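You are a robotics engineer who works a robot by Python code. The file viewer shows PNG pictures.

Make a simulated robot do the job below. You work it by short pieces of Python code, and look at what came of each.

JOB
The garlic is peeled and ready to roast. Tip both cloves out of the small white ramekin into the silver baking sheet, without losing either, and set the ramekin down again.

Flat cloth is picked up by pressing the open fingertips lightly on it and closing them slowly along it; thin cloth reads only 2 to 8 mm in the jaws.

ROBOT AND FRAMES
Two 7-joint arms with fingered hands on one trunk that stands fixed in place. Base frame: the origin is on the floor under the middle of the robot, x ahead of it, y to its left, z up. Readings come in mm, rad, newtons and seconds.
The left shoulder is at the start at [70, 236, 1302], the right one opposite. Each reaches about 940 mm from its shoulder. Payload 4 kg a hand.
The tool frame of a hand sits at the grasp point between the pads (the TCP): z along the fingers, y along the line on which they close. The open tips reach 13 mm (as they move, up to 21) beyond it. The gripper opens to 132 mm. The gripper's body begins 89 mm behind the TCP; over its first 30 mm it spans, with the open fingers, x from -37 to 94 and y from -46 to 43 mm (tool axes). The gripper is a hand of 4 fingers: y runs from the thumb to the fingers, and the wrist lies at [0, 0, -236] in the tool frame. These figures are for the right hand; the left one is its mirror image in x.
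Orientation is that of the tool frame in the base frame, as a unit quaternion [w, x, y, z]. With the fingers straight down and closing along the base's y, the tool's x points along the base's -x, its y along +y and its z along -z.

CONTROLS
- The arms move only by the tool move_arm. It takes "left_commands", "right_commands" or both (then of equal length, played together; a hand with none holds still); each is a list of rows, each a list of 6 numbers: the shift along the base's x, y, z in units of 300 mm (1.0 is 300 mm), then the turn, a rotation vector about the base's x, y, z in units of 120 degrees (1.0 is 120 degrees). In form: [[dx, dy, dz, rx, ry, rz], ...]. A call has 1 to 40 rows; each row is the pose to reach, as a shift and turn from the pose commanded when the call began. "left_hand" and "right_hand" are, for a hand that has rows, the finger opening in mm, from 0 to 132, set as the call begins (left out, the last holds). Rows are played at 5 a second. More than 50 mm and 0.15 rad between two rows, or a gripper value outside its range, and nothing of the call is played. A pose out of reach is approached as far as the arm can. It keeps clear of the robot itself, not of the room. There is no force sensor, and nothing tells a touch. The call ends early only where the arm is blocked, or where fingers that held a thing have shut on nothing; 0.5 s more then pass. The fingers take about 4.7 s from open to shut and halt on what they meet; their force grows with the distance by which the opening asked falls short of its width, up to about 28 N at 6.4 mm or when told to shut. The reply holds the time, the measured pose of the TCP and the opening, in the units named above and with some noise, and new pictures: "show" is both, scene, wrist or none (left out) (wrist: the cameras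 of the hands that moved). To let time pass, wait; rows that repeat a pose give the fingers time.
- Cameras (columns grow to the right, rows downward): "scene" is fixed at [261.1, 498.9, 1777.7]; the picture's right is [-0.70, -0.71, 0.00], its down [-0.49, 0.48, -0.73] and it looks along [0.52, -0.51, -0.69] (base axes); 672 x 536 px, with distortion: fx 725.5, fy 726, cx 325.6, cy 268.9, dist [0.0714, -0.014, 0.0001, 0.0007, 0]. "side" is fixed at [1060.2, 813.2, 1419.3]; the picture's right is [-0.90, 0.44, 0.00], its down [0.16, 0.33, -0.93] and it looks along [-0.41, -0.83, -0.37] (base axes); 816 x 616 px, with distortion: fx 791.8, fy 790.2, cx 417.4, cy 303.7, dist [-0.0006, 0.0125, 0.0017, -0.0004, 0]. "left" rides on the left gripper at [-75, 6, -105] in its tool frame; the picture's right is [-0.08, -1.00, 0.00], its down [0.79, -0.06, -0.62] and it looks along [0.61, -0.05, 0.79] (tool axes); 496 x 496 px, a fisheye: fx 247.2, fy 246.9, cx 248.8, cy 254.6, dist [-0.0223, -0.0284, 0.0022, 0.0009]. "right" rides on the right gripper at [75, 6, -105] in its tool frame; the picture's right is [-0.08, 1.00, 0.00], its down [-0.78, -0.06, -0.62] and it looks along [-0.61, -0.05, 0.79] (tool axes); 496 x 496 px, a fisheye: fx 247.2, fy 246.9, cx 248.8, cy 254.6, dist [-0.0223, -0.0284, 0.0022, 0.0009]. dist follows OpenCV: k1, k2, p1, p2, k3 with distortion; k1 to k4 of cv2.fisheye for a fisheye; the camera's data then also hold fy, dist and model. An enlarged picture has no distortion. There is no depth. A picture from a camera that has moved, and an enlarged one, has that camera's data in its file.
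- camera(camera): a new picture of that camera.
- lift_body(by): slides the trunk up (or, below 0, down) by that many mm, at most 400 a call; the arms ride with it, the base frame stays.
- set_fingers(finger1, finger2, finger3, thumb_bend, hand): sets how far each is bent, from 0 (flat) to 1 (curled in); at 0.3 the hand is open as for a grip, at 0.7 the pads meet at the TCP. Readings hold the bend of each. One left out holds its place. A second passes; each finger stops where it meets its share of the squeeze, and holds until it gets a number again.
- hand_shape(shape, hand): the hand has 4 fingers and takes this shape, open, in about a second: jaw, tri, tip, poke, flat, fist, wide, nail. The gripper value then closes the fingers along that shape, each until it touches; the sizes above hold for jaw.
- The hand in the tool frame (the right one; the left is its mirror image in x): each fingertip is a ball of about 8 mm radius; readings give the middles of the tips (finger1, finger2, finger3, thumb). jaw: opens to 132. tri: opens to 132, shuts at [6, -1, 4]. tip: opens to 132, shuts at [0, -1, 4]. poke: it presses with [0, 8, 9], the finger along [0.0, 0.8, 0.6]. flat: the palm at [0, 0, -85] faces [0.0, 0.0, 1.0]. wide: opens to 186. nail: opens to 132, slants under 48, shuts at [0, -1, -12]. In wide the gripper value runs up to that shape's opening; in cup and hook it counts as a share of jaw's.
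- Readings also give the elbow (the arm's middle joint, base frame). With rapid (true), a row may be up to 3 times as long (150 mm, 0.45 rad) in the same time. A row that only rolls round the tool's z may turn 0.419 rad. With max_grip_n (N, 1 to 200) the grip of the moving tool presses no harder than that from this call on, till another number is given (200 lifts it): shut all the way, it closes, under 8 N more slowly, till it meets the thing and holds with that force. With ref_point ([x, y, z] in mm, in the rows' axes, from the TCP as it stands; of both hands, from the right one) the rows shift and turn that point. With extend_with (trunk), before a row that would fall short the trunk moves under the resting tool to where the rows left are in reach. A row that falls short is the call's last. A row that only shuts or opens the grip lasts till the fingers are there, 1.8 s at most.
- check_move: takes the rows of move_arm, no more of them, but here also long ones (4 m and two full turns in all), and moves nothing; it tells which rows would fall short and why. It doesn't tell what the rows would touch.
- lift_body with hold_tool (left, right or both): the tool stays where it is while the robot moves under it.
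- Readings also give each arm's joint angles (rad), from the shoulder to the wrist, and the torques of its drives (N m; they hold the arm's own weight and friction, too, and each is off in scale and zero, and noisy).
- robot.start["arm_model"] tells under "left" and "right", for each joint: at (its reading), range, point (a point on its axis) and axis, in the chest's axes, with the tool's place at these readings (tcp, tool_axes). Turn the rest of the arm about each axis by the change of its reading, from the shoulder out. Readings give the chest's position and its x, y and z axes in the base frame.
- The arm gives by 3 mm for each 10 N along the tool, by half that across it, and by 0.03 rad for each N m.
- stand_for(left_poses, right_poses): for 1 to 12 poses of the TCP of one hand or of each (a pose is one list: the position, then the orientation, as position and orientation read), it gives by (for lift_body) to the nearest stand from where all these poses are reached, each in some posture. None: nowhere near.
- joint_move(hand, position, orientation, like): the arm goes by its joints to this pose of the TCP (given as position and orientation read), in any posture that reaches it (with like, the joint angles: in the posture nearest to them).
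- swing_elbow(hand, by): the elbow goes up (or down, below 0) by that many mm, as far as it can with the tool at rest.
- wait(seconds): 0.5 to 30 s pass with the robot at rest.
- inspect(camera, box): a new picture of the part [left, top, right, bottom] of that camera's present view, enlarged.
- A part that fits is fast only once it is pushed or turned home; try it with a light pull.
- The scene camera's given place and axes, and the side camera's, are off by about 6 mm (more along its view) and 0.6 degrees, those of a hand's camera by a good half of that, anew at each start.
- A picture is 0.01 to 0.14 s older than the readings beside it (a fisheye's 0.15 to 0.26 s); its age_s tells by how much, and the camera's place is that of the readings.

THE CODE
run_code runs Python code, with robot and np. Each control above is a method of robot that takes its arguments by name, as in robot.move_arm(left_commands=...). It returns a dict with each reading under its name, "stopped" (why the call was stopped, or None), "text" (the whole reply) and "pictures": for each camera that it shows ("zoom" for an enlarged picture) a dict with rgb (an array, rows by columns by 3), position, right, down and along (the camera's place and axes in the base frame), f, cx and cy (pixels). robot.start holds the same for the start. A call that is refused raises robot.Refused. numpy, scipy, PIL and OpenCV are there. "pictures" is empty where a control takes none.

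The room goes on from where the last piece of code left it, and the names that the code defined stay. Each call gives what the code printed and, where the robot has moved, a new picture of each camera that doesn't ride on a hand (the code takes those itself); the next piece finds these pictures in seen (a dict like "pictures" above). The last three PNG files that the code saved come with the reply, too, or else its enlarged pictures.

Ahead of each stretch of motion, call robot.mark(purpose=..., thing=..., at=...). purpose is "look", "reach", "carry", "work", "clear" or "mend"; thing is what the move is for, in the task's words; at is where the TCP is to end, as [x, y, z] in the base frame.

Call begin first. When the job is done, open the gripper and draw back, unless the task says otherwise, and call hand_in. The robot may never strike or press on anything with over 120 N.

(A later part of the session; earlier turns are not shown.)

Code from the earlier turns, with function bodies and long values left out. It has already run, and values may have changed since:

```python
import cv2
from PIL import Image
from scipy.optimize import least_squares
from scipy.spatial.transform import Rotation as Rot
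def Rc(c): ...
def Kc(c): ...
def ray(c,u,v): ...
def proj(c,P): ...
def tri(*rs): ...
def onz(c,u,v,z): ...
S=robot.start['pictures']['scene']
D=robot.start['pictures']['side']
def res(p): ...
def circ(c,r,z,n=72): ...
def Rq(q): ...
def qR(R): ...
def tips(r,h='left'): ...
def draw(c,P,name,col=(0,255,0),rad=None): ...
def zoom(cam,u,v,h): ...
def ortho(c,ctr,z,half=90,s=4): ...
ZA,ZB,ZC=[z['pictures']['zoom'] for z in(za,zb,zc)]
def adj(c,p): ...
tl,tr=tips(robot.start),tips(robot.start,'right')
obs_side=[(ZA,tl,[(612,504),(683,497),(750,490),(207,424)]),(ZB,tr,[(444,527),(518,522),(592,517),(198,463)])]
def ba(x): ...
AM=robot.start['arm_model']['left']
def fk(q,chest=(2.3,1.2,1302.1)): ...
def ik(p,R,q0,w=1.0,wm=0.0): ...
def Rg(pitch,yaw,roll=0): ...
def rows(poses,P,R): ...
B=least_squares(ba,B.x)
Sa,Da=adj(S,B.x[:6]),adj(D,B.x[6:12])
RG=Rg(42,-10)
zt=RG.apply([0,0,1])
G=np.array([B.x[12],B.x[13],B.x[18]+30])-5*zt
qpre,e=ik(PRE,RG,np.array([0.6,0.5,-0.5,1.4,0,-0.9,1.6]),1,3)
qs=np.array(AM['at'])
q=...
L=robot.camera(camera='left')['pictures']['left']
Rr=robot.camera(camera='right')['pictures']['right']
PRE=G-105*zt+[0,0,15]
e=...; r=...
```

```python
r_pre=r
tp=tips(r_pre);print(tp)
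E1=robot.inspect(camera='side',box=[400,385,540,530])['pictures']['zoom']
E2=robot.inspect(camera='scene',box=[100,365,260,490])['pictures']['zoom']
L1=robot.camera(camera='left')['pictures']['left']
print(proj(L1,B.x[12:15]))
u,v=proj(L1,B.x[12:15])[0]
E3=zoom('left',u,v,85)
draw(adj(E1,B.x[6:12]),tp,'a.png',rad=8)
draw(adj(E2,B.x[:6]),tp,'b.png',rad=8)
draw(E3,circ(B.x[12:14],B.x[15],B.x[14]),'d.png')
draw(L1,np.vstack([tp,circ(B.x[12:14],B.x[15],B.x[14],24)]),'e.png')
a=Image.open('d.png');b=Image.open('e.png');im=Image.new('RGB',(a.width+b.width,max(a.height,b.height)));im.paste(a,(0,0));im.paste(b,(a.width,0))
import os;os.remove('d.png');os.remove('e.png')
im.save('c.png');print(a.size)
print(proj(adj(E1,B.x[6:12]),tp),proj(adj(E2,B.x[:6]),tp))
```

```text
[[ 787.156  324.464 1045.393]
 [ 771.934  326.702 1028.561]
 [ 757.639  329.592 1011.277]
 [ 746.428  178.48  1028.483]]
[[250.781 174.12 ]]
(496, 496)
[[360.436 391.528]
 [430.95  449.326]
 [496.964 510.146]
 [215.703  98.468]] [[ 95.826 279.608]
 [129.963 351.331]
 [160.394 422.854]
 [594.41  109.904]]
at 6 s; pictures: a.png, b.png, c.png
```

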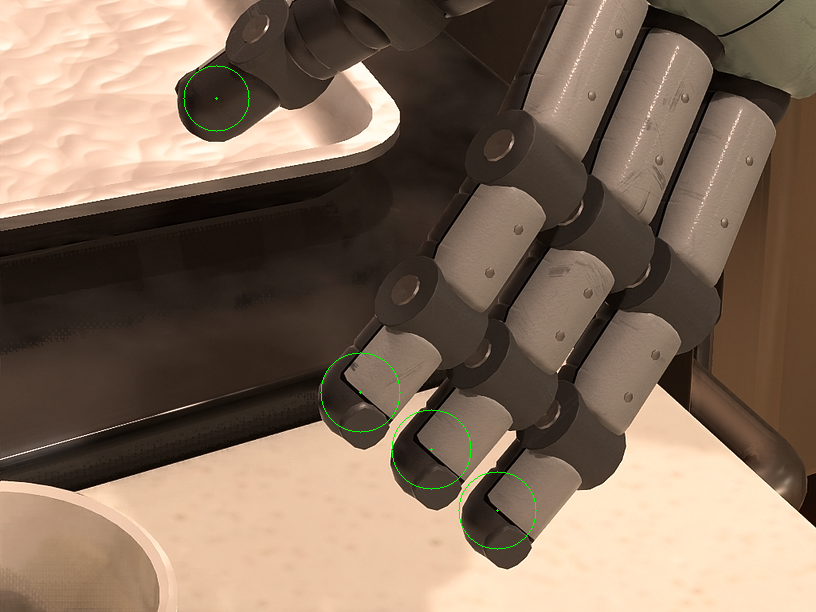

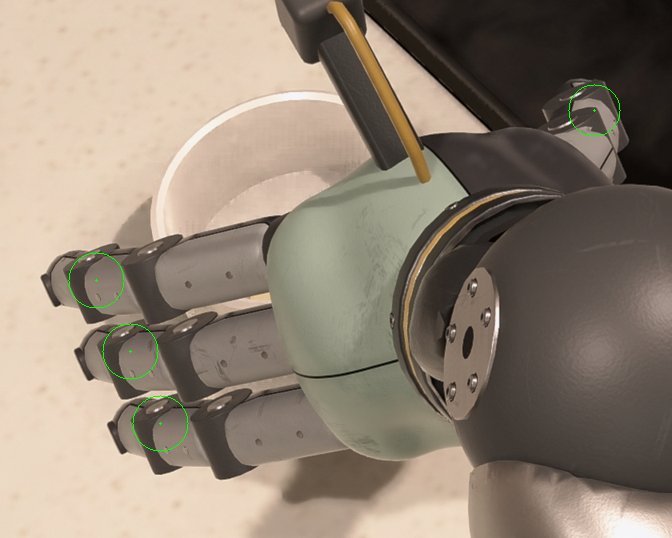

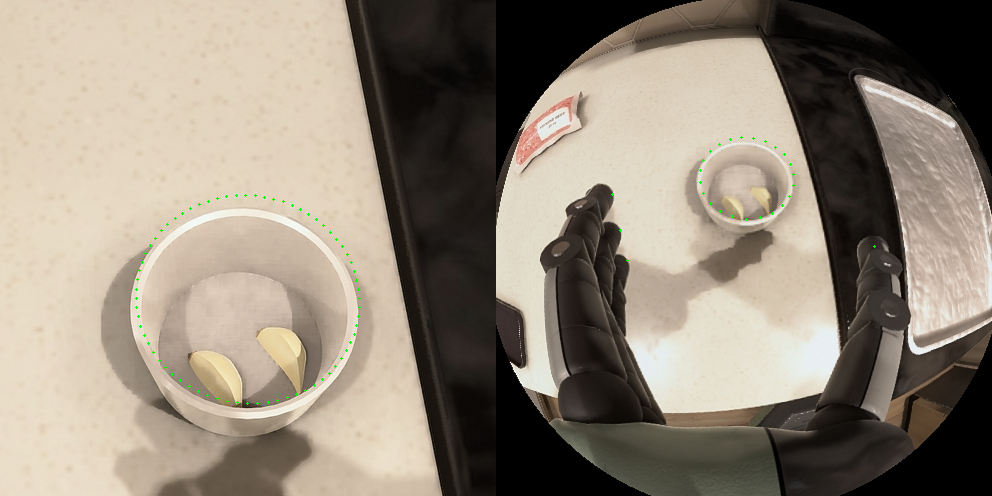

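```python
uv=proj(L1,tp);print(uv)
F1=zoom('left',uv[0][0],uv[0][1]+20,55);F2=zoom('left',uv[3][0],uv[3][1]+10,55)
draw(F1,tp[:3],'a.png',rad=8);draw(F2,tp[3:],'b.png',rad=8)
print(proj(F1,tp[:3]),proj(F2,tp[3:]))
F3=robot.inspect(camera='scene',box=[95,405,185,490])['pictures']['zoom']
draw(adj(F3,B.x[:6]),tp[:3],'c.png',rad=8);print(proj(adj(F3,B.x[:6]),tp[:3]))
print(F1['position'],F2['position'],E3['position'],L1['position'],np.array(r_pre['left_position'])+Rq(r_pre['left_orientation']).apply([-75,6,-105]))
```

```text
[[116.226 193.833]
 [123.875 229.879]
 [131.315 259.542]
 [378.294 246.129]]
[[305.435 221.976]
 [342.652 334.778]
 [370.232 421.799]] [[201.232 213.914]]
[[225.635 160.565]
 [277.075 268.641]
 [322.929 376.416]]
[ 728.8  266.9 1155.5] [ 728.8  266.9 1155.5] [ 728.8  266.9 1155.5] [ 728.8  266.9 1155.5] [ 729.668  264.784 1157.364]
at 6 s; pictures: a.png, b.png, c.png
```

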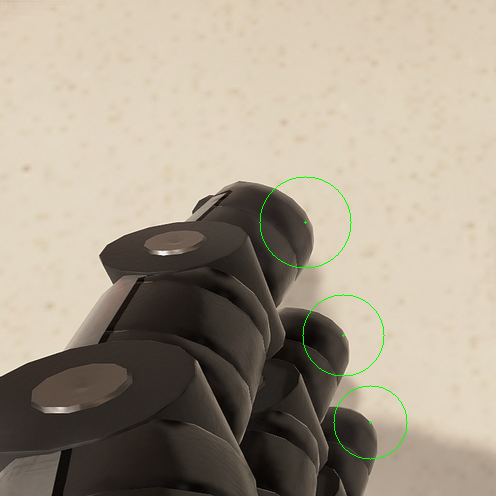

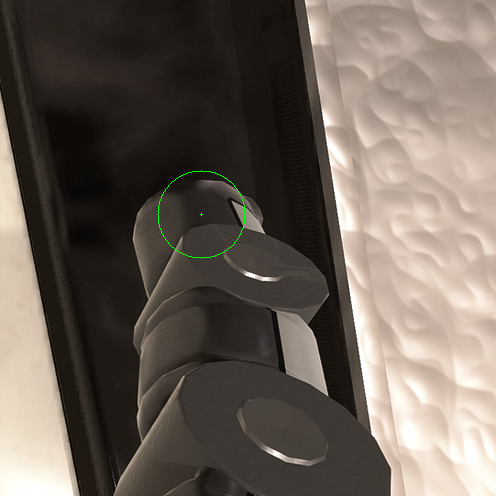

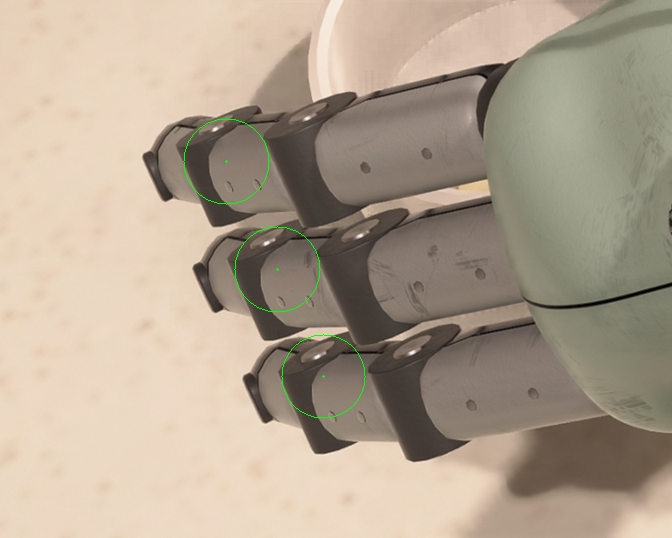

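```python
r3=[(242,208),(185,222),(148,256),(131,312),(147,366),(190,405),(243,418),(300,402),(340,366),(356,310),(341,260),(300,222)]
def ba2(x):
    a,b,h,d=x[:6],x[6:12],x[22:28],x[28:31];rm=x[12:16]
    r=[ba(x[:22]),h[:3]/3,h[3:]/0.4,d/1.0]
    for c,P,uv,sg in((adj(E1,b),tp,[(358,399),(430,457),(498,517),(214,107)],1.0),(adj(F3,a),tp[:3],[(196,161),(246,270),(296,379)],1.5),(adj(F1,h),tp[:3],[(264,229),(305,348),(338,443)],1.2),(adj(F2,h),tp[3:],[(184,225)],0.8)):
        dd=np.linalg.norm(P[0]-c['position']);r.append(((proj(c,P+d)-uv)*dd/c['f']/sg).ravel())
    c=adj(E3,h);r.append([(np.linalg.norm(onz(c,u,v,rm[2])[:2]-rm[:2])-rm[3])/0.7 for u,v in r3])
    return np.concatenate(r)
B2=least_squares(ba2,np.r_[B.x,np.zeros(9)]);print(B2.x,B2.cost,np.sqrt(np.diag(np.linalg.inv(B2.jac.T@B2.jac)))[12:16])
print('ramekin in hand terms',B2.x[12:15]-B2.x[28:31])
print('commanded',PRE,qR(RG),'measured',r_pre['left_position'],np.degrees((Rq(r_pre['left_orientation'])*RG.inv()).as_rotvec()))
```

```text
[  3.007   0.97   -1.423  -0.254   0.118   0.276   1.228  -0.172   3.092  -0.231  -0.074   0.27  833.095 238.226 954.541  43.211 615.806 158.581
 912.412 574.538 151.013 921.512   2.137  -4.039  -2.316  -0.133  -0.328  -0.282   0.27    1.092   0.296] 13.301678165474918 [1.035 1.102 1.144 0.156]
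ramekin in hand terms [832.825 237.134 954.245]
commanded [ 754.905  255.306 1032.023] [np.float64(0.4051888873517469), np.float64(0.07962073289459018), np.float64(0.9100691413693563), np.float64(-0.03544943422996051)] measured [756.3, 254.3, 1031.4] [ 0.068 -0.094  0.239]
at 6 s; pictures: none, as the robot has not moved
```

```python
from scipy.spatial.transform import Slerp
def sm(s): s=np.clip(s,0,1); return s*s*(3-2*s)
def slerp(a,b,s): return Rot.from_rotvec((b*a.inv()).as_rotvec()*s)*a
cur=[np.array(r_pre['left_position']),RG]
def go(poses,**k):
    global cur
    r=robot.move_arm(left_commands=[[float(x) for x in w] for w in rows(poses,*cur)],**k)
    cur=[np.array(poses[-1][0]),poses[-1][1]]
    print('t',r['t'],'stopped',r['stopped'],'pos',r['left_position'],'aim',cur[0],'rot err',np.degrees((Rq(r['left_orientation'])*cur[1].inv()).as_rotvec()),'gap',r['left_finger_gap'])
    print(r['left_fingertips'],r['left_joint angles'],r['left_elbow'],r['chest position'])
    return r
RG2=Rg(45,-10);zt=RG2.apply([0,0,1]);yt=RG2.apply([0,1,0])
CON=np.array([832.6,237.4,912+29.5])
G=CON-12*zt+1*yt
path=[(cur[0]+(G-cur[0])*sm(s),slerp(RG,RG2,sm(s))) for s in np.linspace(0,1,10)[1:]]
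print(G,robot.check_move(left_commands=rows(path,*cur))['text'])
robot.mark(purpose='reach',thing='small white ramekin',at=[float(v) for v in G])
r=go(path,left_hand=104,show='wrist')
print(tips(r))
Image.fromarray(r['pictures']['left']['rgb']).resize((992,992),Image.LANCZOS).save('a.png')
Image.fromarray(robot.inspect(camera='side',box=[300,470,470,616])['pictures']['zoom']['rgb']).save('b.png')
```

```text
[824.417 239.858 949.985] every row is in reach
left fingertips at the last pose, as now bent (base frame): [[855.0, 310.0, 963.0], [839.0, 313.0, 947.0], [823.0, 316.0, 931.0], [813.0, 166.0, 948.0]]
t 9.2 stopped None pos [822.5, 241.4, 950.2] aim [824.417 239.858 949.985] rot err [-0.003 -0.204  0.074] gap 104.0
[[-23.3, 60.7, 5.6], [0.3, 60.3, 5.6], [23.0, 60.4, 5.9], [0.0, -61.6, 3.6]] [0.689, 0.199, -0.073, 1.178, -0.581, -0.976, 2.04] [311.3, 302.4, 1059.8] [4.9, 0.9, 1302.0]
[[853.048 297.669 962.822]
 [836.601 300.151 946.075]
 [821.074 302.979 929.756]
 [814.398 180.283 947.629]]
at 9 s; pictures: scene, side, a.png, b.png
```

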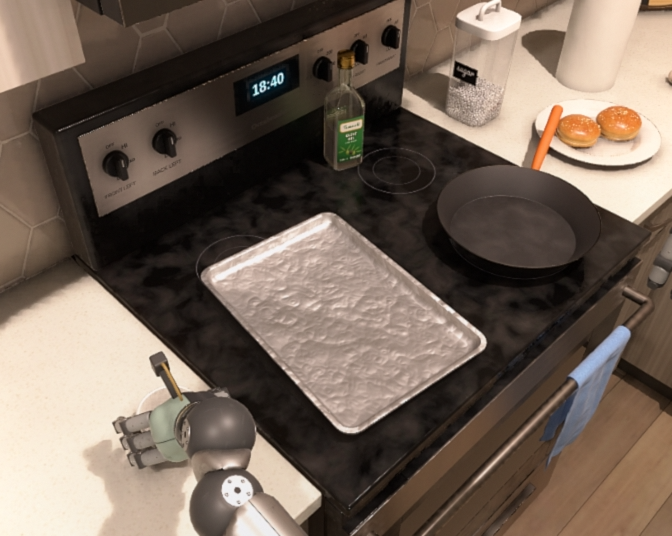

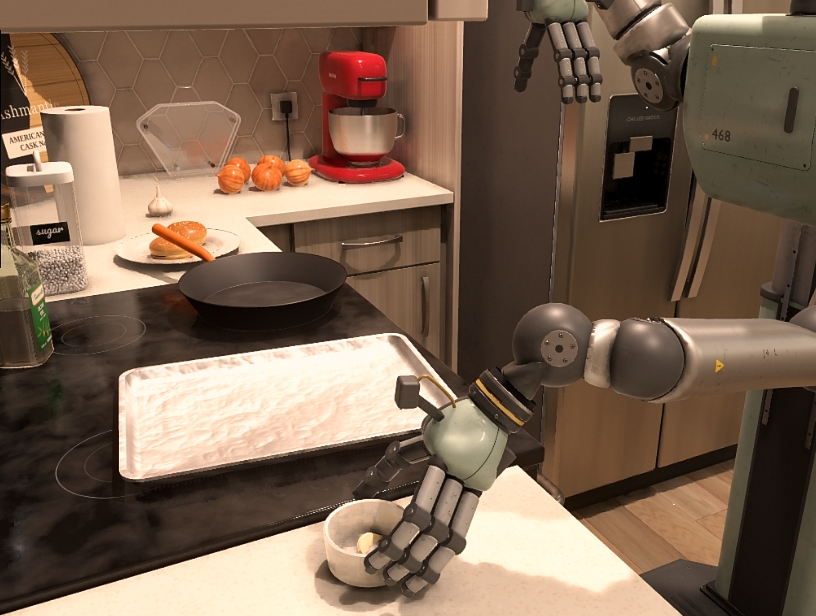

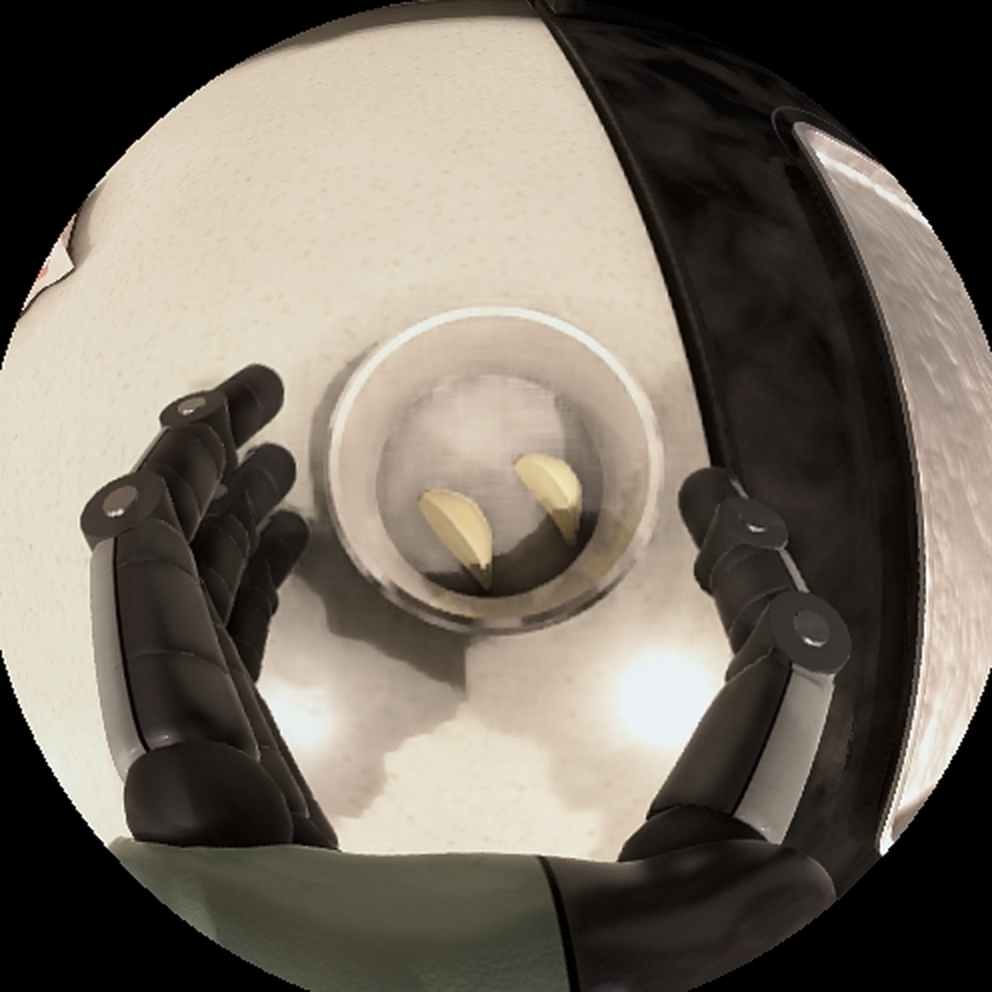

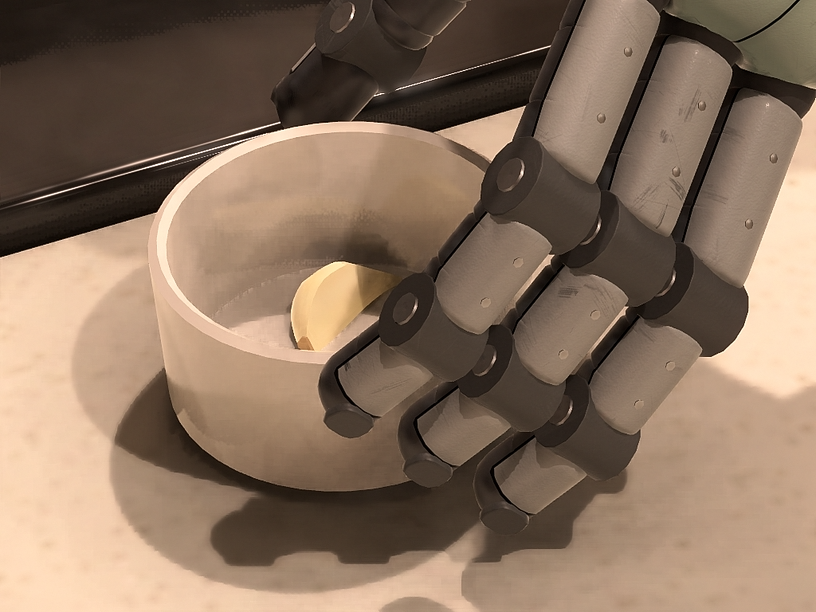

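```python
G=G+np.array([4.5,-2.5,-5.0])
robot.mark(purpose='reach',thing='small white ramekin',at=[float(v) for v in G])
r=go([(G,RG2)]*6,left_hand=73,max_grip_n=16,show='wrist')
r_g=r
print(tips(r),r['left_bend'])
Image.fromarray(r['pictures']['left']['rgb']).resize((992,992),Image.LANCZOS).save('a.png')
Image.fromarray(robot.inspect(camera='side',box=[300,470,470,616])['pictures']['zoom']['rgb']).save('b.png')
```

```text
t 10.9 stopped None pos [828.0, 238.6, 945.4] aim [828.917 237.358 944.985] rot err [ 0.146 -0.217  0.012] gap 73.9
[[-23.1, 41.5, 4.8], [-0.6, 46.1, 6.5], [22.6, 43.3, 5.0], [-0.5, -47.9, 3.6]] [0.702, 0.197, -0.093, 1.147, -0.555, -0.956, 2.028] [312.0, 298.8, 1061.1] [5.0, 1.0, 1302.0]
[[854.578 276.016 958.536]
 [840.956 283.141 941.39 ]
 [823.327 283.452 925.98 ]
 [822.556 190.929 943.066]] [0.49, 0.47, 0.49, 0.47]
at 11 s; pictures: scene, side, a.png, b.png
```

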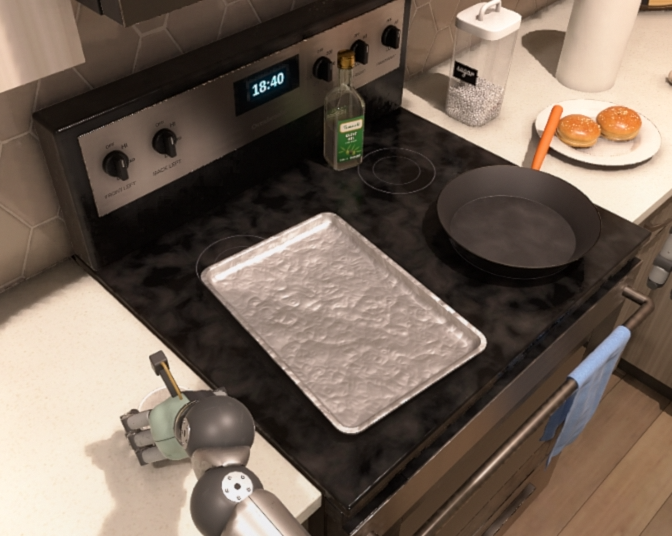

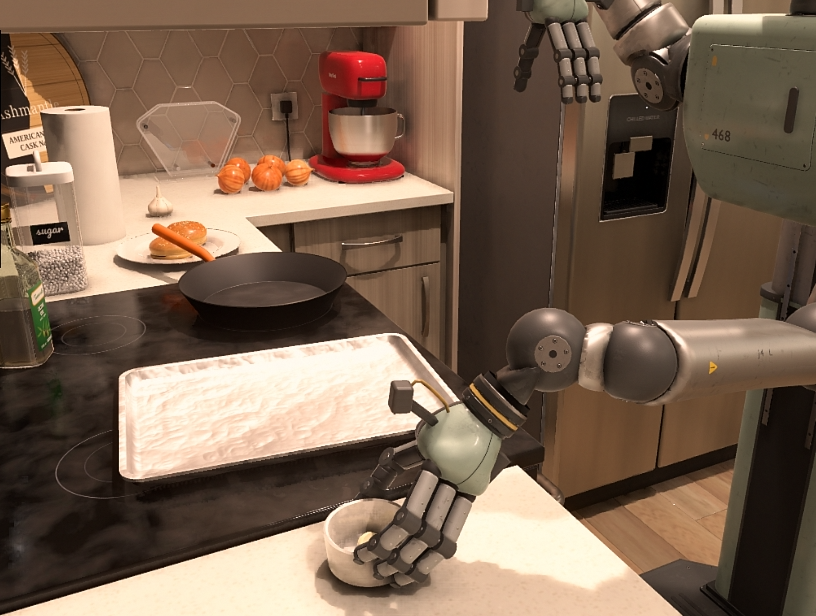

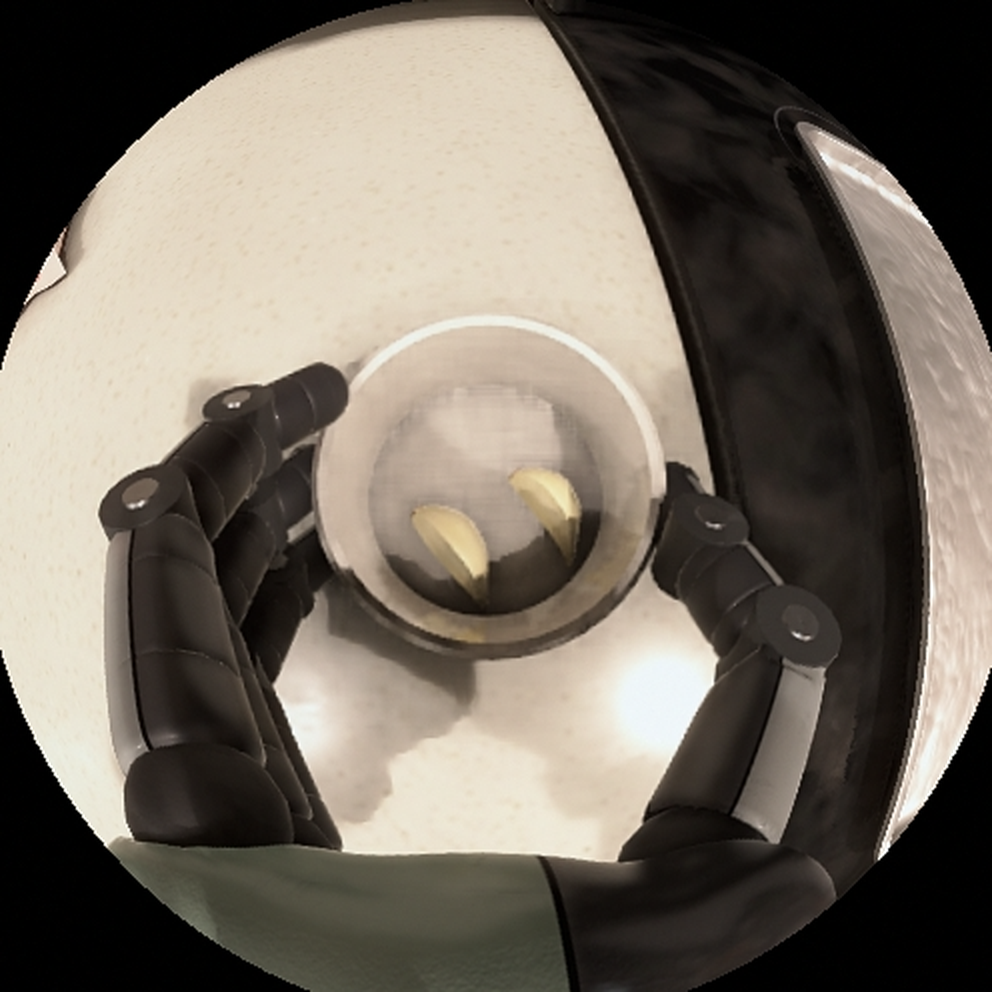

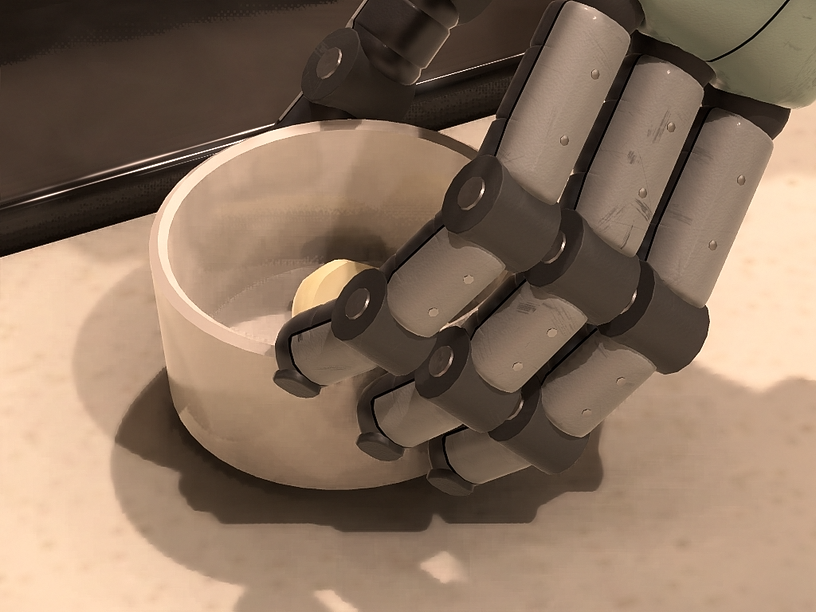

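```python
H0=robot.inspect(camera='left',box=[120,125,370,355])['pictures']['zoom']
Image.fromarray(H0['rgb']).resize((992,992),Image.LANCZOS).save('a.png')
print(r_g['text'])
# ramekin in the tool frame
ax_t=RG2.inv().apply([0,0,1]);rim_t=RG2.inv().apply(np.array([832.6,237.4,954.3])-G)
print(ax_t,rim_t)
def lip(R):
    a=R.apply(ax_t);g=np.array([0,0,-1.]);d=g-(g@a)*a;n=np.linalg.norm(d)
    return R.apply(rim_t)+(43*d/n if n>1e-3 else 0),np.degrees(np.arccos(a[2])),np.degrees(np.arctan2(a[1],a[0]))
import itertools
cam_box=np.array(list(itertools.product((-100,-62),(-10,22),(-130,-90))),float)
body=np.array(list(itertools.product((-40,40),(-46,46),(-138,-85)))+list(itertools.product((-10,10),(-72,),(-50,0))),float)
for pitch,roll in[(45,0),(38,20),(28,50),(18,80),(10,105),(4,125),(0,145),(-2,160),(-5,175)]:
    R=Rg(pitch,-25,roll);print(pitch,roll,lip(R),'cam',R.apply(cam_box)[:,2].min(),'body',R.apply(body)[:,2].min(),'wrist',R.apply([0,0,-236])[2]-45)
```

```text
t: 10.9
left_position: [828.0, 238.6, 945.4]
left_orientation: [0.383, 0.081, 0.92, -0.032]
left_finger_gap: 73.9
left_shape: jaw
left_bend: [0.49, 0.47, 0.49, 0.47]
left_fingertips: [[-23.1, 41.5, 4.8], [-0.6, 46.1, 6.5], [22.6, 43.3, 5.0], [-0.5, -47.9, 3.6]]
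left_joint angles: [0.702, 0.197, -0.093, 1.147, -0.555, -0.956, 2.028]
left_joint torques: [15.75, 2.83, 0.95, 7.42, 0.38, 0.93, 0.02]
left_elbow: [312.0, 298.8, 1061.1]
right_position: [381.9, -152.2, 1294.4]
right_orientation: [-0.001, 0.0, 1.0, 0.0]
right_finger_gap: 131.7
right_shape: jaw
right_bend: [0.3, 0.3, 0.3, 0.3]
right_fingertips: [[23.3, 74.1, 5.6], [-0.3, 73.7, 5.2], [-22.9, 73.2, 4.7], [0.0, -75.2, 4.1]]
right_joint angles: [-0.457, 2.557, 1.229, 2.063, -1.447, 0.944, 1.374]
right_joint torques: [7.65, 3.31, 4.0, -4.94, 0.0, 0.05, 0.06]
right_elbow: [215.1, -404.9, 1571.2]
left joints allow a turn about the tool's z of: [6.283, -2.269]
trunk travel left (down, up): [-781.0, 159.0]
chest position: [5.0, 1.0, 1302.0]
chest axes: [[1.0, 0.0, -0.0035], [0.0, 1.0, -0.0001], [0.0035, 0.0001, 1.0]]
[-0.707 -0.    -0.707] [-9.146  0.681 -4.027]
code15:9: RuntimeWarning: invalid value encountered in arccos
  return R.apply(rim_t)+(43*d/n if n>1e-3 else 0),np.degrees(np.arccos(a[2])),np.degrees(np.arctan2(a[1],a[0]))
45 0 (array([ 3.568, -0.913,  9.315]), np.float64(nan), np.float64(152.87428872103058)) cam 107.48023074035525 body -7.071067811865478 wrist 121.87720036002526
38 20 (array([-33.382, -25.978,  -2.76 ]), np.float64(16.47523353842834), np.float64(-146.486357201105)) cam 98.62462646678098 body -26.809998566775025 wrist 100.29610817685537
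28 50 (array([-31.164, -20.433, -21.695]), np.float64(42.83763565057944), np.float64(-152.18660179596262)) cam 70.67663158690254 body -54.37462871631256 wrist 65.79528881747025
18 80 (array([-19.9  , -12.286, -37.119]), np.float64(70.41006028623175), np.float64(-157.34103606162725)) cam 28.684703502343393 body -69.08725612674702 wrist 27.928010672487645
10 105 (array([ -5.324,  -5.594, -43.913]), np.float64(93.29314162185773), np.float64(-161.83179889187124)) cam -19.372876660036116 body -71.03895948706403 wrist -4.019030070604401
4 125 (array([  7.599,  -1.796, -44.591]), np.float64(110.80978088613398), np.float64(-166.70935689615771)) cam -59.111406971818745 body -64.55706976752646 wrist -28.537472196386403
0 145 (array([ 18.716,  -1.457, -42.154]), np.float64(125.39626013732794), np.float64(-175.16243352168624)) cam -87.65096879240964 body -59.15059784370778 wrist -44.99999999999995
-2 160 (array([ 24.503,  -4.683, -39.673]), np.float64(133.53012927235713), np.float64(174.48580594176644)) cam -101.86707105337648 body -58.104280481373735 wrist -53.23628122179022
-5 175 (array([ 27.393, -10.946, -37.145]), np.float64(139.76165856126812), np.float64(160.4746105560988)) cam -111.43887509614063 body -55.7175556457604 wrist -65.56875528844735
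at 11 s; pictures: a.png
```

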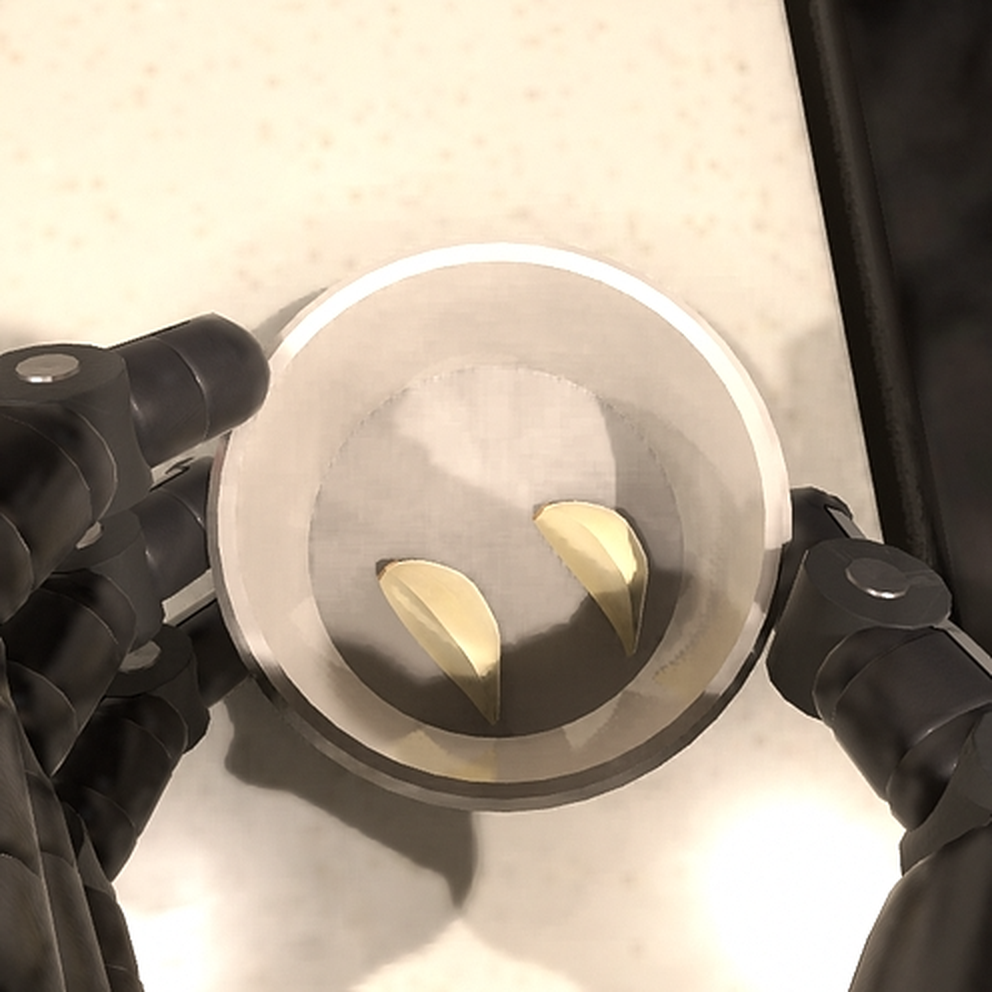

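```python
UP=G+np.array([0,-8,55.])
path=[(G,RG2)]+[(G+np.array([0,-8*sm(s)**2,55*sm(s)]),RG2) for s in np.linspace(0,1,6)[1:]]
robot.mark(purpose='carry',thing='small white ramekin with the garlic cloves',at=[845,-45,1030])
r=go(path,left_hand=64,max_grip_n=16)
H1=robot.inspect(camera='left',box=[120,125,370,355])['pictures']['zoom']
Image.fromarray(np.hstack([H0['rgb'],H1['rgb']])).save('a.png')
Image.fromarray(robot.inspect(camera='side',box=[280,420,490,600])['pictures']['zoom']['rgb']).save('b.png')
```

```text
t 12.6 stopped None pos [827.6, 230.8, 1000.0] aim [828.917 229.358 999.985] rot err [ 0.111 -0.108  0.114] gap 71.4
[[-23.1, 38.1, 5.2], [-0.1, 46.5, 5.7], [23.1, 38.1, 4.4], [-0.5, -47.9, 3.6]] [0.747, 0.157, -0.023, 1.22, -0.641, -1.093, 2.059] [323.0, 290.5, 1072.3] [4.2, 0.3, 1301.3]
at 13 s; pictures: scene, side, a.png, b.png
```

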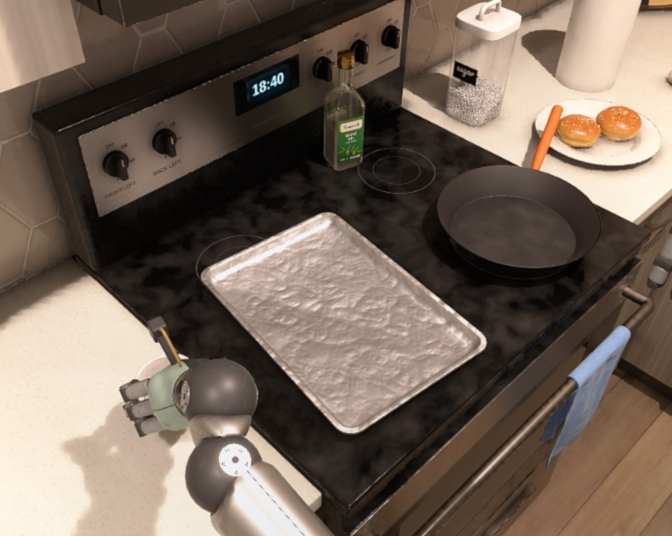

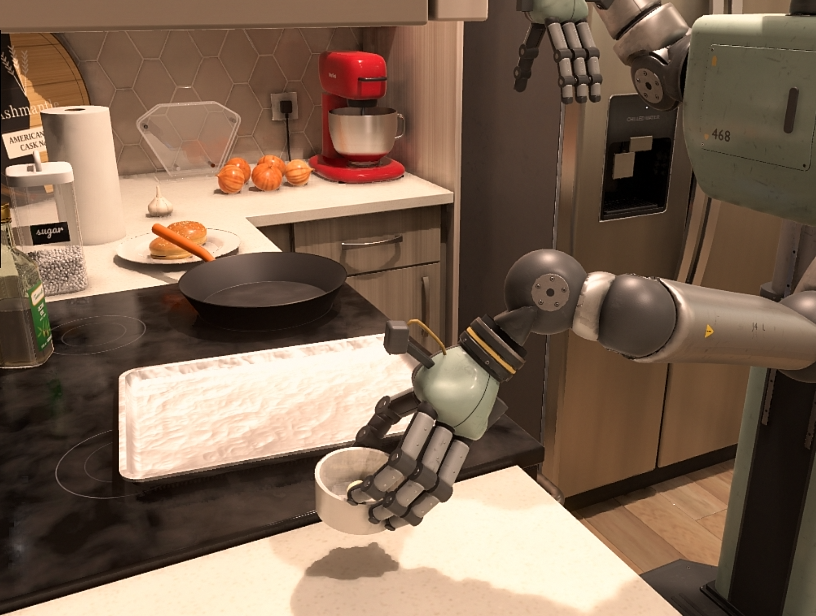

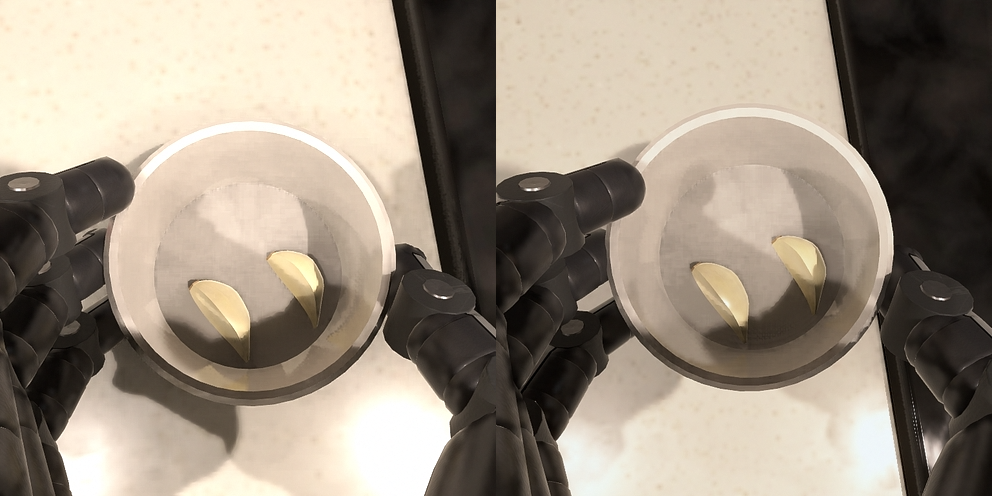

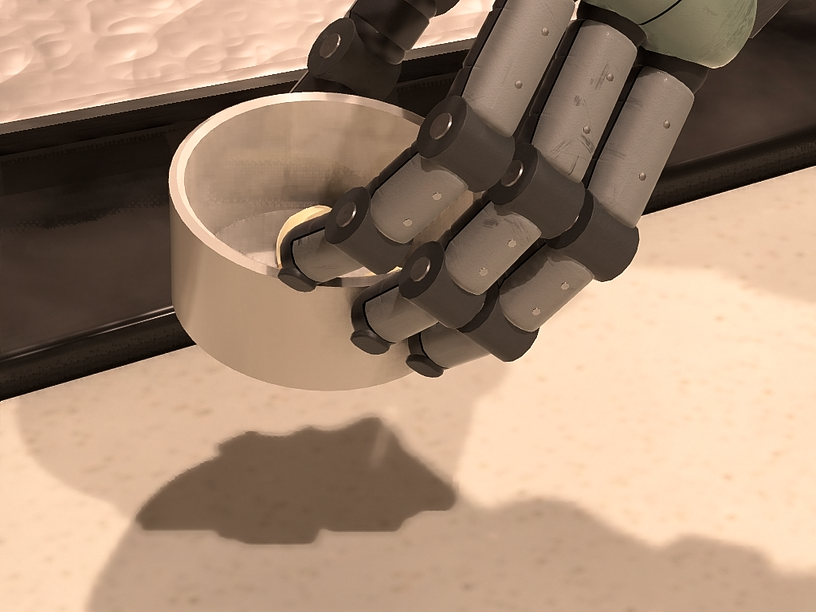

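```python
import time
r_up=r
time.sleep(1.0)
c2=robot.inspect(camera='left',box=[120,125,370,355]);H2=c2['pictures']['zoom']
def shift(A,Bb,box=(150,90,400,200)):
    a=cv2.cvtColor(A['rgb'],cv2.COLOR_RGB2GRAY).astype(np.float32)[box[1]:box[3],box[0]:box[2]];b=cv2.cvtColor(Bb['rgb'],cv2.COLOR_RGB2GRAY).astype(np.float32)[box[1]:box[3],box[0]:box[2]]
    w=np.eye(2,3,dtype=np.float32);cc,w=cv2.findTransformECC(a,b,w,cv2.MOTION_TRANSLATION);return cc,w[:,2]
print(shift(H1,H2),shift(H1,H2,(180,220,350,360)),c2.get('t'))
J=robot.inspect(camera='side',box=[280,420,490,600])['pictures']['zoom']
js=[(169,185),(176,215),(205,247),(245,270),(180,143),(215,113),(265,96),(310,92),(370,98),(415,113),(340,287)]
hs=[(254,104),(200,115),(165,135),(110,240),(125,308),(175,366),(254,389),(330,367),(375,322),(397,245),(380,178),(330,125)]
def fitrim(obs,x0):
    def f(x):
        n=np.array([x[3],x[4],1.]);n/=np.linalg.norm(n);out=[]
        for c,uv in obs:
            for u,v in uv:
                o,d=ray(c,u,v);p=o+d*((x[:3]-o)@n)/(d@n);out.append(np.linalg.norm(p-x[:3])-43.2)
        return np.array(out)
    s=least_squares(f,x0);return s.x,np.abs(s.fun).max()
print(fitrim([(adj(J,B2.x[6:12]),js),(adj(H1,B2.x[22:28]),hs)],[836,229,1008,0,0]))
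print(fitrim([(adj(J,B2.x[6:12]),js)],[836,229,1008,0,0]))
Image.fromarray(H2['rgb']).resize((992,992),Image.LANCZOS).save('a.png')
Image.fromarray(J['rgb']).save('b.png')
u,v=proj(Rr,[836,229,990])[0];print(u,v)
Image.fromarray(zoom('right',u,v,42)['rgb']).save('c.png')
```

```text
(0.9998781514692968, array([-0.015,  0.015], dtype=float32)) (0.9999331639076362, array([ 0.017, -0.008], dtype=float32)) None
(array([ 835.234,  228.386, 1007.162,   -0.075,    0.093]), np.float64(1.2189671187658604))
(array([ 834.949,  225.935, 1005.454,   -0.078,    0.098]), np.float64(0.47547994759376877))
389.41453858887974 302.08902508156973
at 13 s; pictures: a.png, b.png, c.png
```

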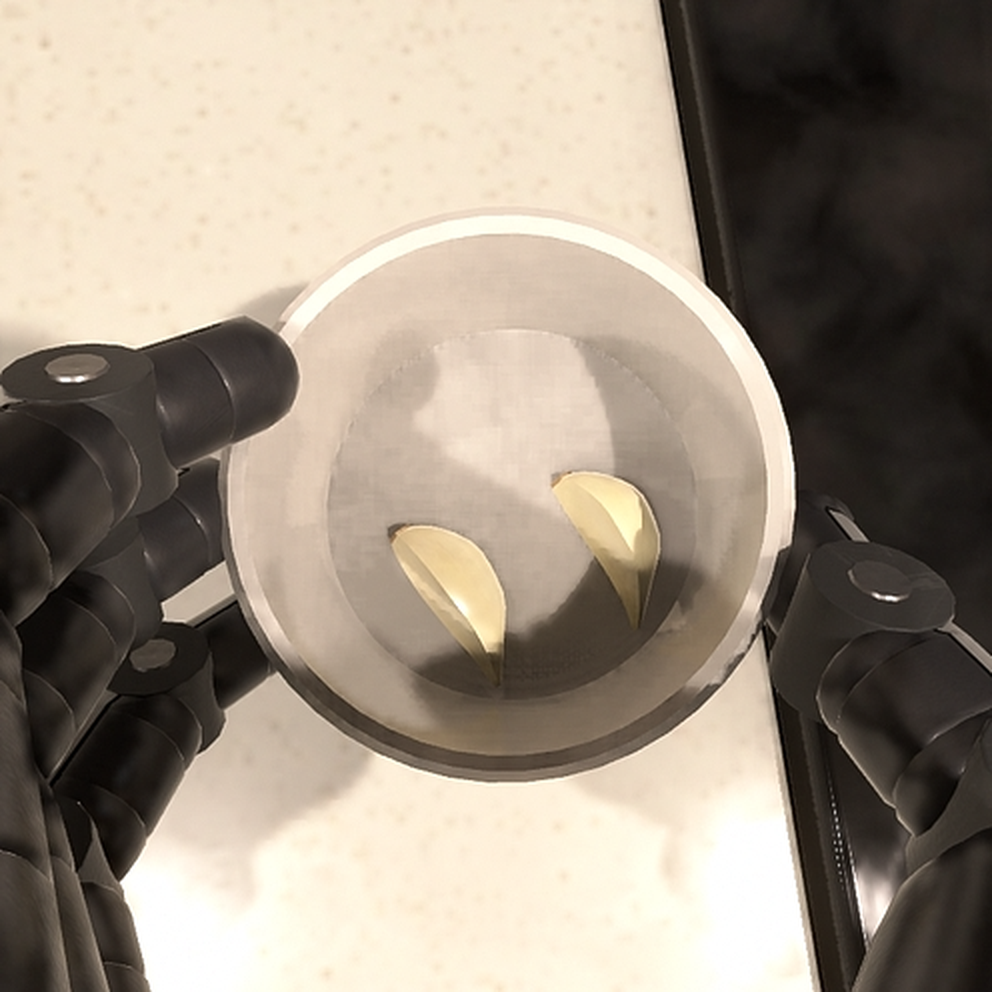

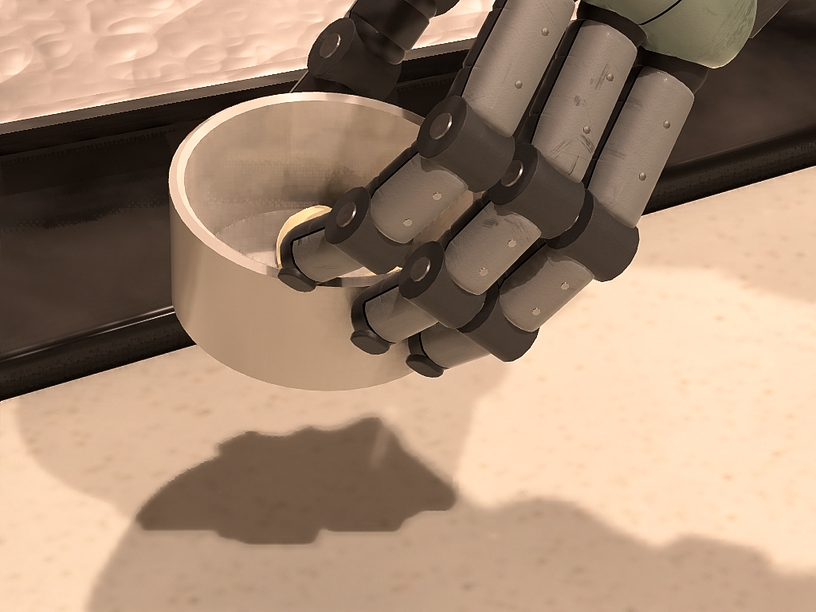

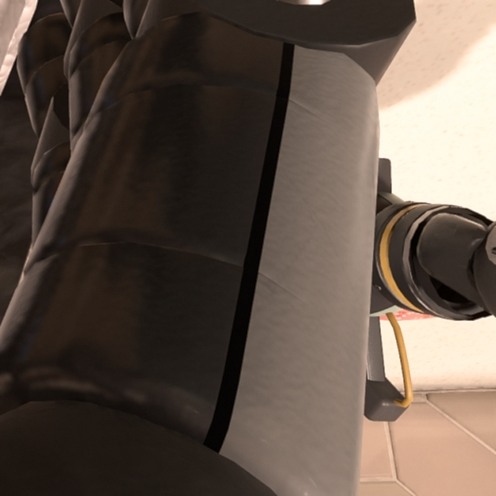

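```python
n=np.array([-0.075,0.093,1]);n/=np.linalg.norm(n)
ax_t=RG2.inv().apply(n);rim_t=RG2.inv().apply(np.array([835.2,228.0,1007.0])-cur[0]);print(ax_t,rim_t)
from scipy.interpolate import PchipInterpolator as PC
# row: x y z pitch yaw roll
keys={0:[*cur[0],45,-10,0],2:[830,205,1010,45,-11,1],6:[838,70,1022,42,-19,10],10:[848,-35,1018,33,-24,38],13:[850,-56,1016,25,-25,60],17:[848,-62,1016,15,-25,90],21:[842,-64,1020,6,-25,117],25:[836,-65,1026,0,-25,137],29:[832,-65,1032,-3.5,-25,148],30:[832,-65,1033,-4,-25,149]}
def mk(keys):
    ks=sorted(keys);f=PC(ks,np.array([keys[k] for k in ks],float))
    return [(f(i)[:3],Rg(*f(i)[3:])) for i in range(1,ks[-1]+1)]
def report(path):
    pp,RR=cur
    for i,(p,R) in enumerate(path):
        l,T,az=lip(R);cb=p+R.apply(cam_box)
        print(i+1,'step %.0f %.3f'%(np.linalg.norm(p-pp),(R*RR.inv()).magnitude()),'lip',(p+l).round(),'T %.0f az %.0f'%(T,az),'cam',cb[cb[:,2].argmin()].round(),'body %.0f'%(p+R.apply(body))[:,2].min(),'wrist',(p+R.apply([0,0,-236])).round());pp,RR=p,R
path=mk(keys);report(path)
print(robot.check_move(left_commands=rows(path,*cur))['text'])
K=robot.inspect(camera='side',box=[360,230,620,440])['pictures']['zoom'];Ka=adj(K,B2.x[6:12])
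im=K['rgb'].copy()
for u in proj(Ka,cur[0]+RG2.apply(np.vstack([cam_box,body]))): cv2.circle(im,(int(u[0]),int(u[1])),3,(0,255,0),-1)
w=cur[0]+RG2.apply([0,0,-236]);u=proj(Ka,w)[0];cv2.circle(im,(int(u[0]),int(u[1])),int(45*Ka['f']/((w-Ka['position'])@Ka['along'])),(0,255,0),1)
Image.fromarray(im).save('a.png')
```

```text
[-0.639  0.078 -0.765] [-9.502 -0.247 -0.418]
1 step 11 0.010 lip [ 808.  252. 1007.] T 7 az 130 cam [ 808.  214. 1113.] body 998 wrist [ 665.  250. 1172.]
2 step 16 0.022 lip [ 808.  235. 1012.] T 6 az 132 cam [ 808.  198. 1117.] body 1002 wrist [ 666.  237. 1177.]
3 step 25 0.042 lip [ 806.  207. 1017.] T 6 az 137 cam [ 809.  172. 1121.] body 1005 wrist [ 668.  216. 1180.]
4 step 36 0.069 lip [ 803.  164. 1020.] T 6 az 148 cam [ 808.  135. 1124.] body 1007 wrist [ 669.  187. 1182.]
5 step 39 0.083 lip [ 800.  114. 1023.] T 7 az 162 cam [ 807.   95. 1126.] body 1007 wrist [ 671.  155. 1182.]
6 step 35 0.085 lip [ 801.   70. 1023.] T 8 az 175 cam [ 806.   59. 1126.] body 1005 wrist [ 672.  127. 1180.]
7 step 31 0.110 lip [ 803.   29. 1021.] T 11 az -173 cam [ 802.   26. 1124.] body 1000 wrist [ 672.  102. 1175.]
8 step 31 0.148 lip [ 807.   -8. 1016.] T 16 az -164 cam [ 797.   -8. 1118.] body 992 wrist [ 672.   78. 1166.]
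9 step 26 0.162 lip [ 811.  -37. 1010.] T 22 az -161 cam [ 789.  -37. 1111.] body 983 wrist [ 670.   58. 1156.]
10 step 17 0.151 lip [ 813.  -55. 1004.] T 28 az -160 cam [ 782.  -56. 1103.] body 974 wrist [ 667.   46. 1147.]
11 step 10 0.139 lip [816. -64. 999.] T 35 az -160 cam [ 774.  -67. 1094.] body 967 wrist [ 664.   40. 1137.]
12 step 7 0.140 lip [818. -71. 993.] T 41 az -160 cam [ 767.  -74. 1084.] body 960 wrist [ 660.   36. 1126.]
13 step 4 0.138 lip [820. -74. 989.] T 48 az -161 cam [ 760.  -79. 1074.] body 955 wrist [ 656.   34. 1116.]
14 step 2 0.139 lip [823. -75. 984.] T 54 az -161 cam [ 754.  -81. 1064.] body 951 wrist [ 652.   34. 1106.]
15 step 2 0.140 lip [826. -75. 981.] T 61 az -162 cam [ 748.  -82. 1052.] body 948 wrist [ 648.   34. 1096.]
16 step 1 0.139 lip [829. -75. 977.] T 68 az -163 cam [ 744.  -81. 1041.] body 947 wrist [ 645.   34. 1087.]
17 step 1 0.134 lip [832. -74. 975.] T 74 az -163 cam [ 725. -115. 1030.] body 946 wrist [ 641.   34. 1077.]
18 step 1 0.131 lip [835. -73. 973.] T 81 az -164 cam [ 721. -112. 1014.] body 945 wrist [ 638.   35. 1068.]
19 step 2 0.130 lip [838. -72. 972.] T 87 az -165 cam [ 720. -109. 1000.] body 946 wrist [ 635.   35. 1059.]
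20 step 2 0.123 lip [841. -71. 972.] T 93 az -166 cam [ 719. -105.  987.] body 949 wrist [ 632.   35. 1051.]
21 step 2 0.112 lip [844. -70. 973.] T 98 az -167 cam [ 720. -100.  975.] body 952 wrist [ 629.   35. 1045.]
22 step 2 0.104 lip [846. -69. 974.] T 103 az -169 cam [722. -96. 966.] body 956 wrist [ 627.   35. 1039.]
23 step 2 0.098 lip [848. -69. 976.] T 107 az -170 cam [724. -91. 958.] body 960 wrist [ 625.   35. 1034.]
24 step 2 0.088 lip [849. -68. 978.] T 111 az -171 cam [726. -86. 951.] body 965 wrist [ 623.   35. 1029.]
25 step 2 0.074 lip [851. -68. 980.] T 114 az -172 cam [692. -65. 946.] body 965 wrist [ 622.   35. 1026.]
26 step 2 0.063 lip [851. -68. 982.] T 117 az -173 cam [695. -61. 942.] body 965 wrist [ 621.   35. 1023.]
27 step 2 0.057 lip [852. -68. 984.] T 120 az -174 cam [697. -58. 938.] body 965 wrist [ 620.   35. 1021.]
28 step 2 0.047 lip [853. -68. 986.] T 122 az -175 cam [699. -55. 936.] body 965 wrist [ 619.   35. 1019.]
29 step 1 0.034 lip [853. -68. 988.] T 123 az -176 cam [701. -53. 934.] body 965 wrist [ 619.   35. 1018.]
30 step 1 0.020 lip [854. -68. 989.] T 124 az -176 cam [702. -52. 933.] body 966 wrist [ 619.   34. 1017.]
every row is in reach
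left fingertips at the last pose, as now bent (base frame): [[816.0, -106.0, 1034.0], [817.0, -102.0, 1058.0], [823.0, -84.0, 1074.0], [853.0, -29.0, 1009.0]]
at 13 s; pictures: scene, side, a.png
```

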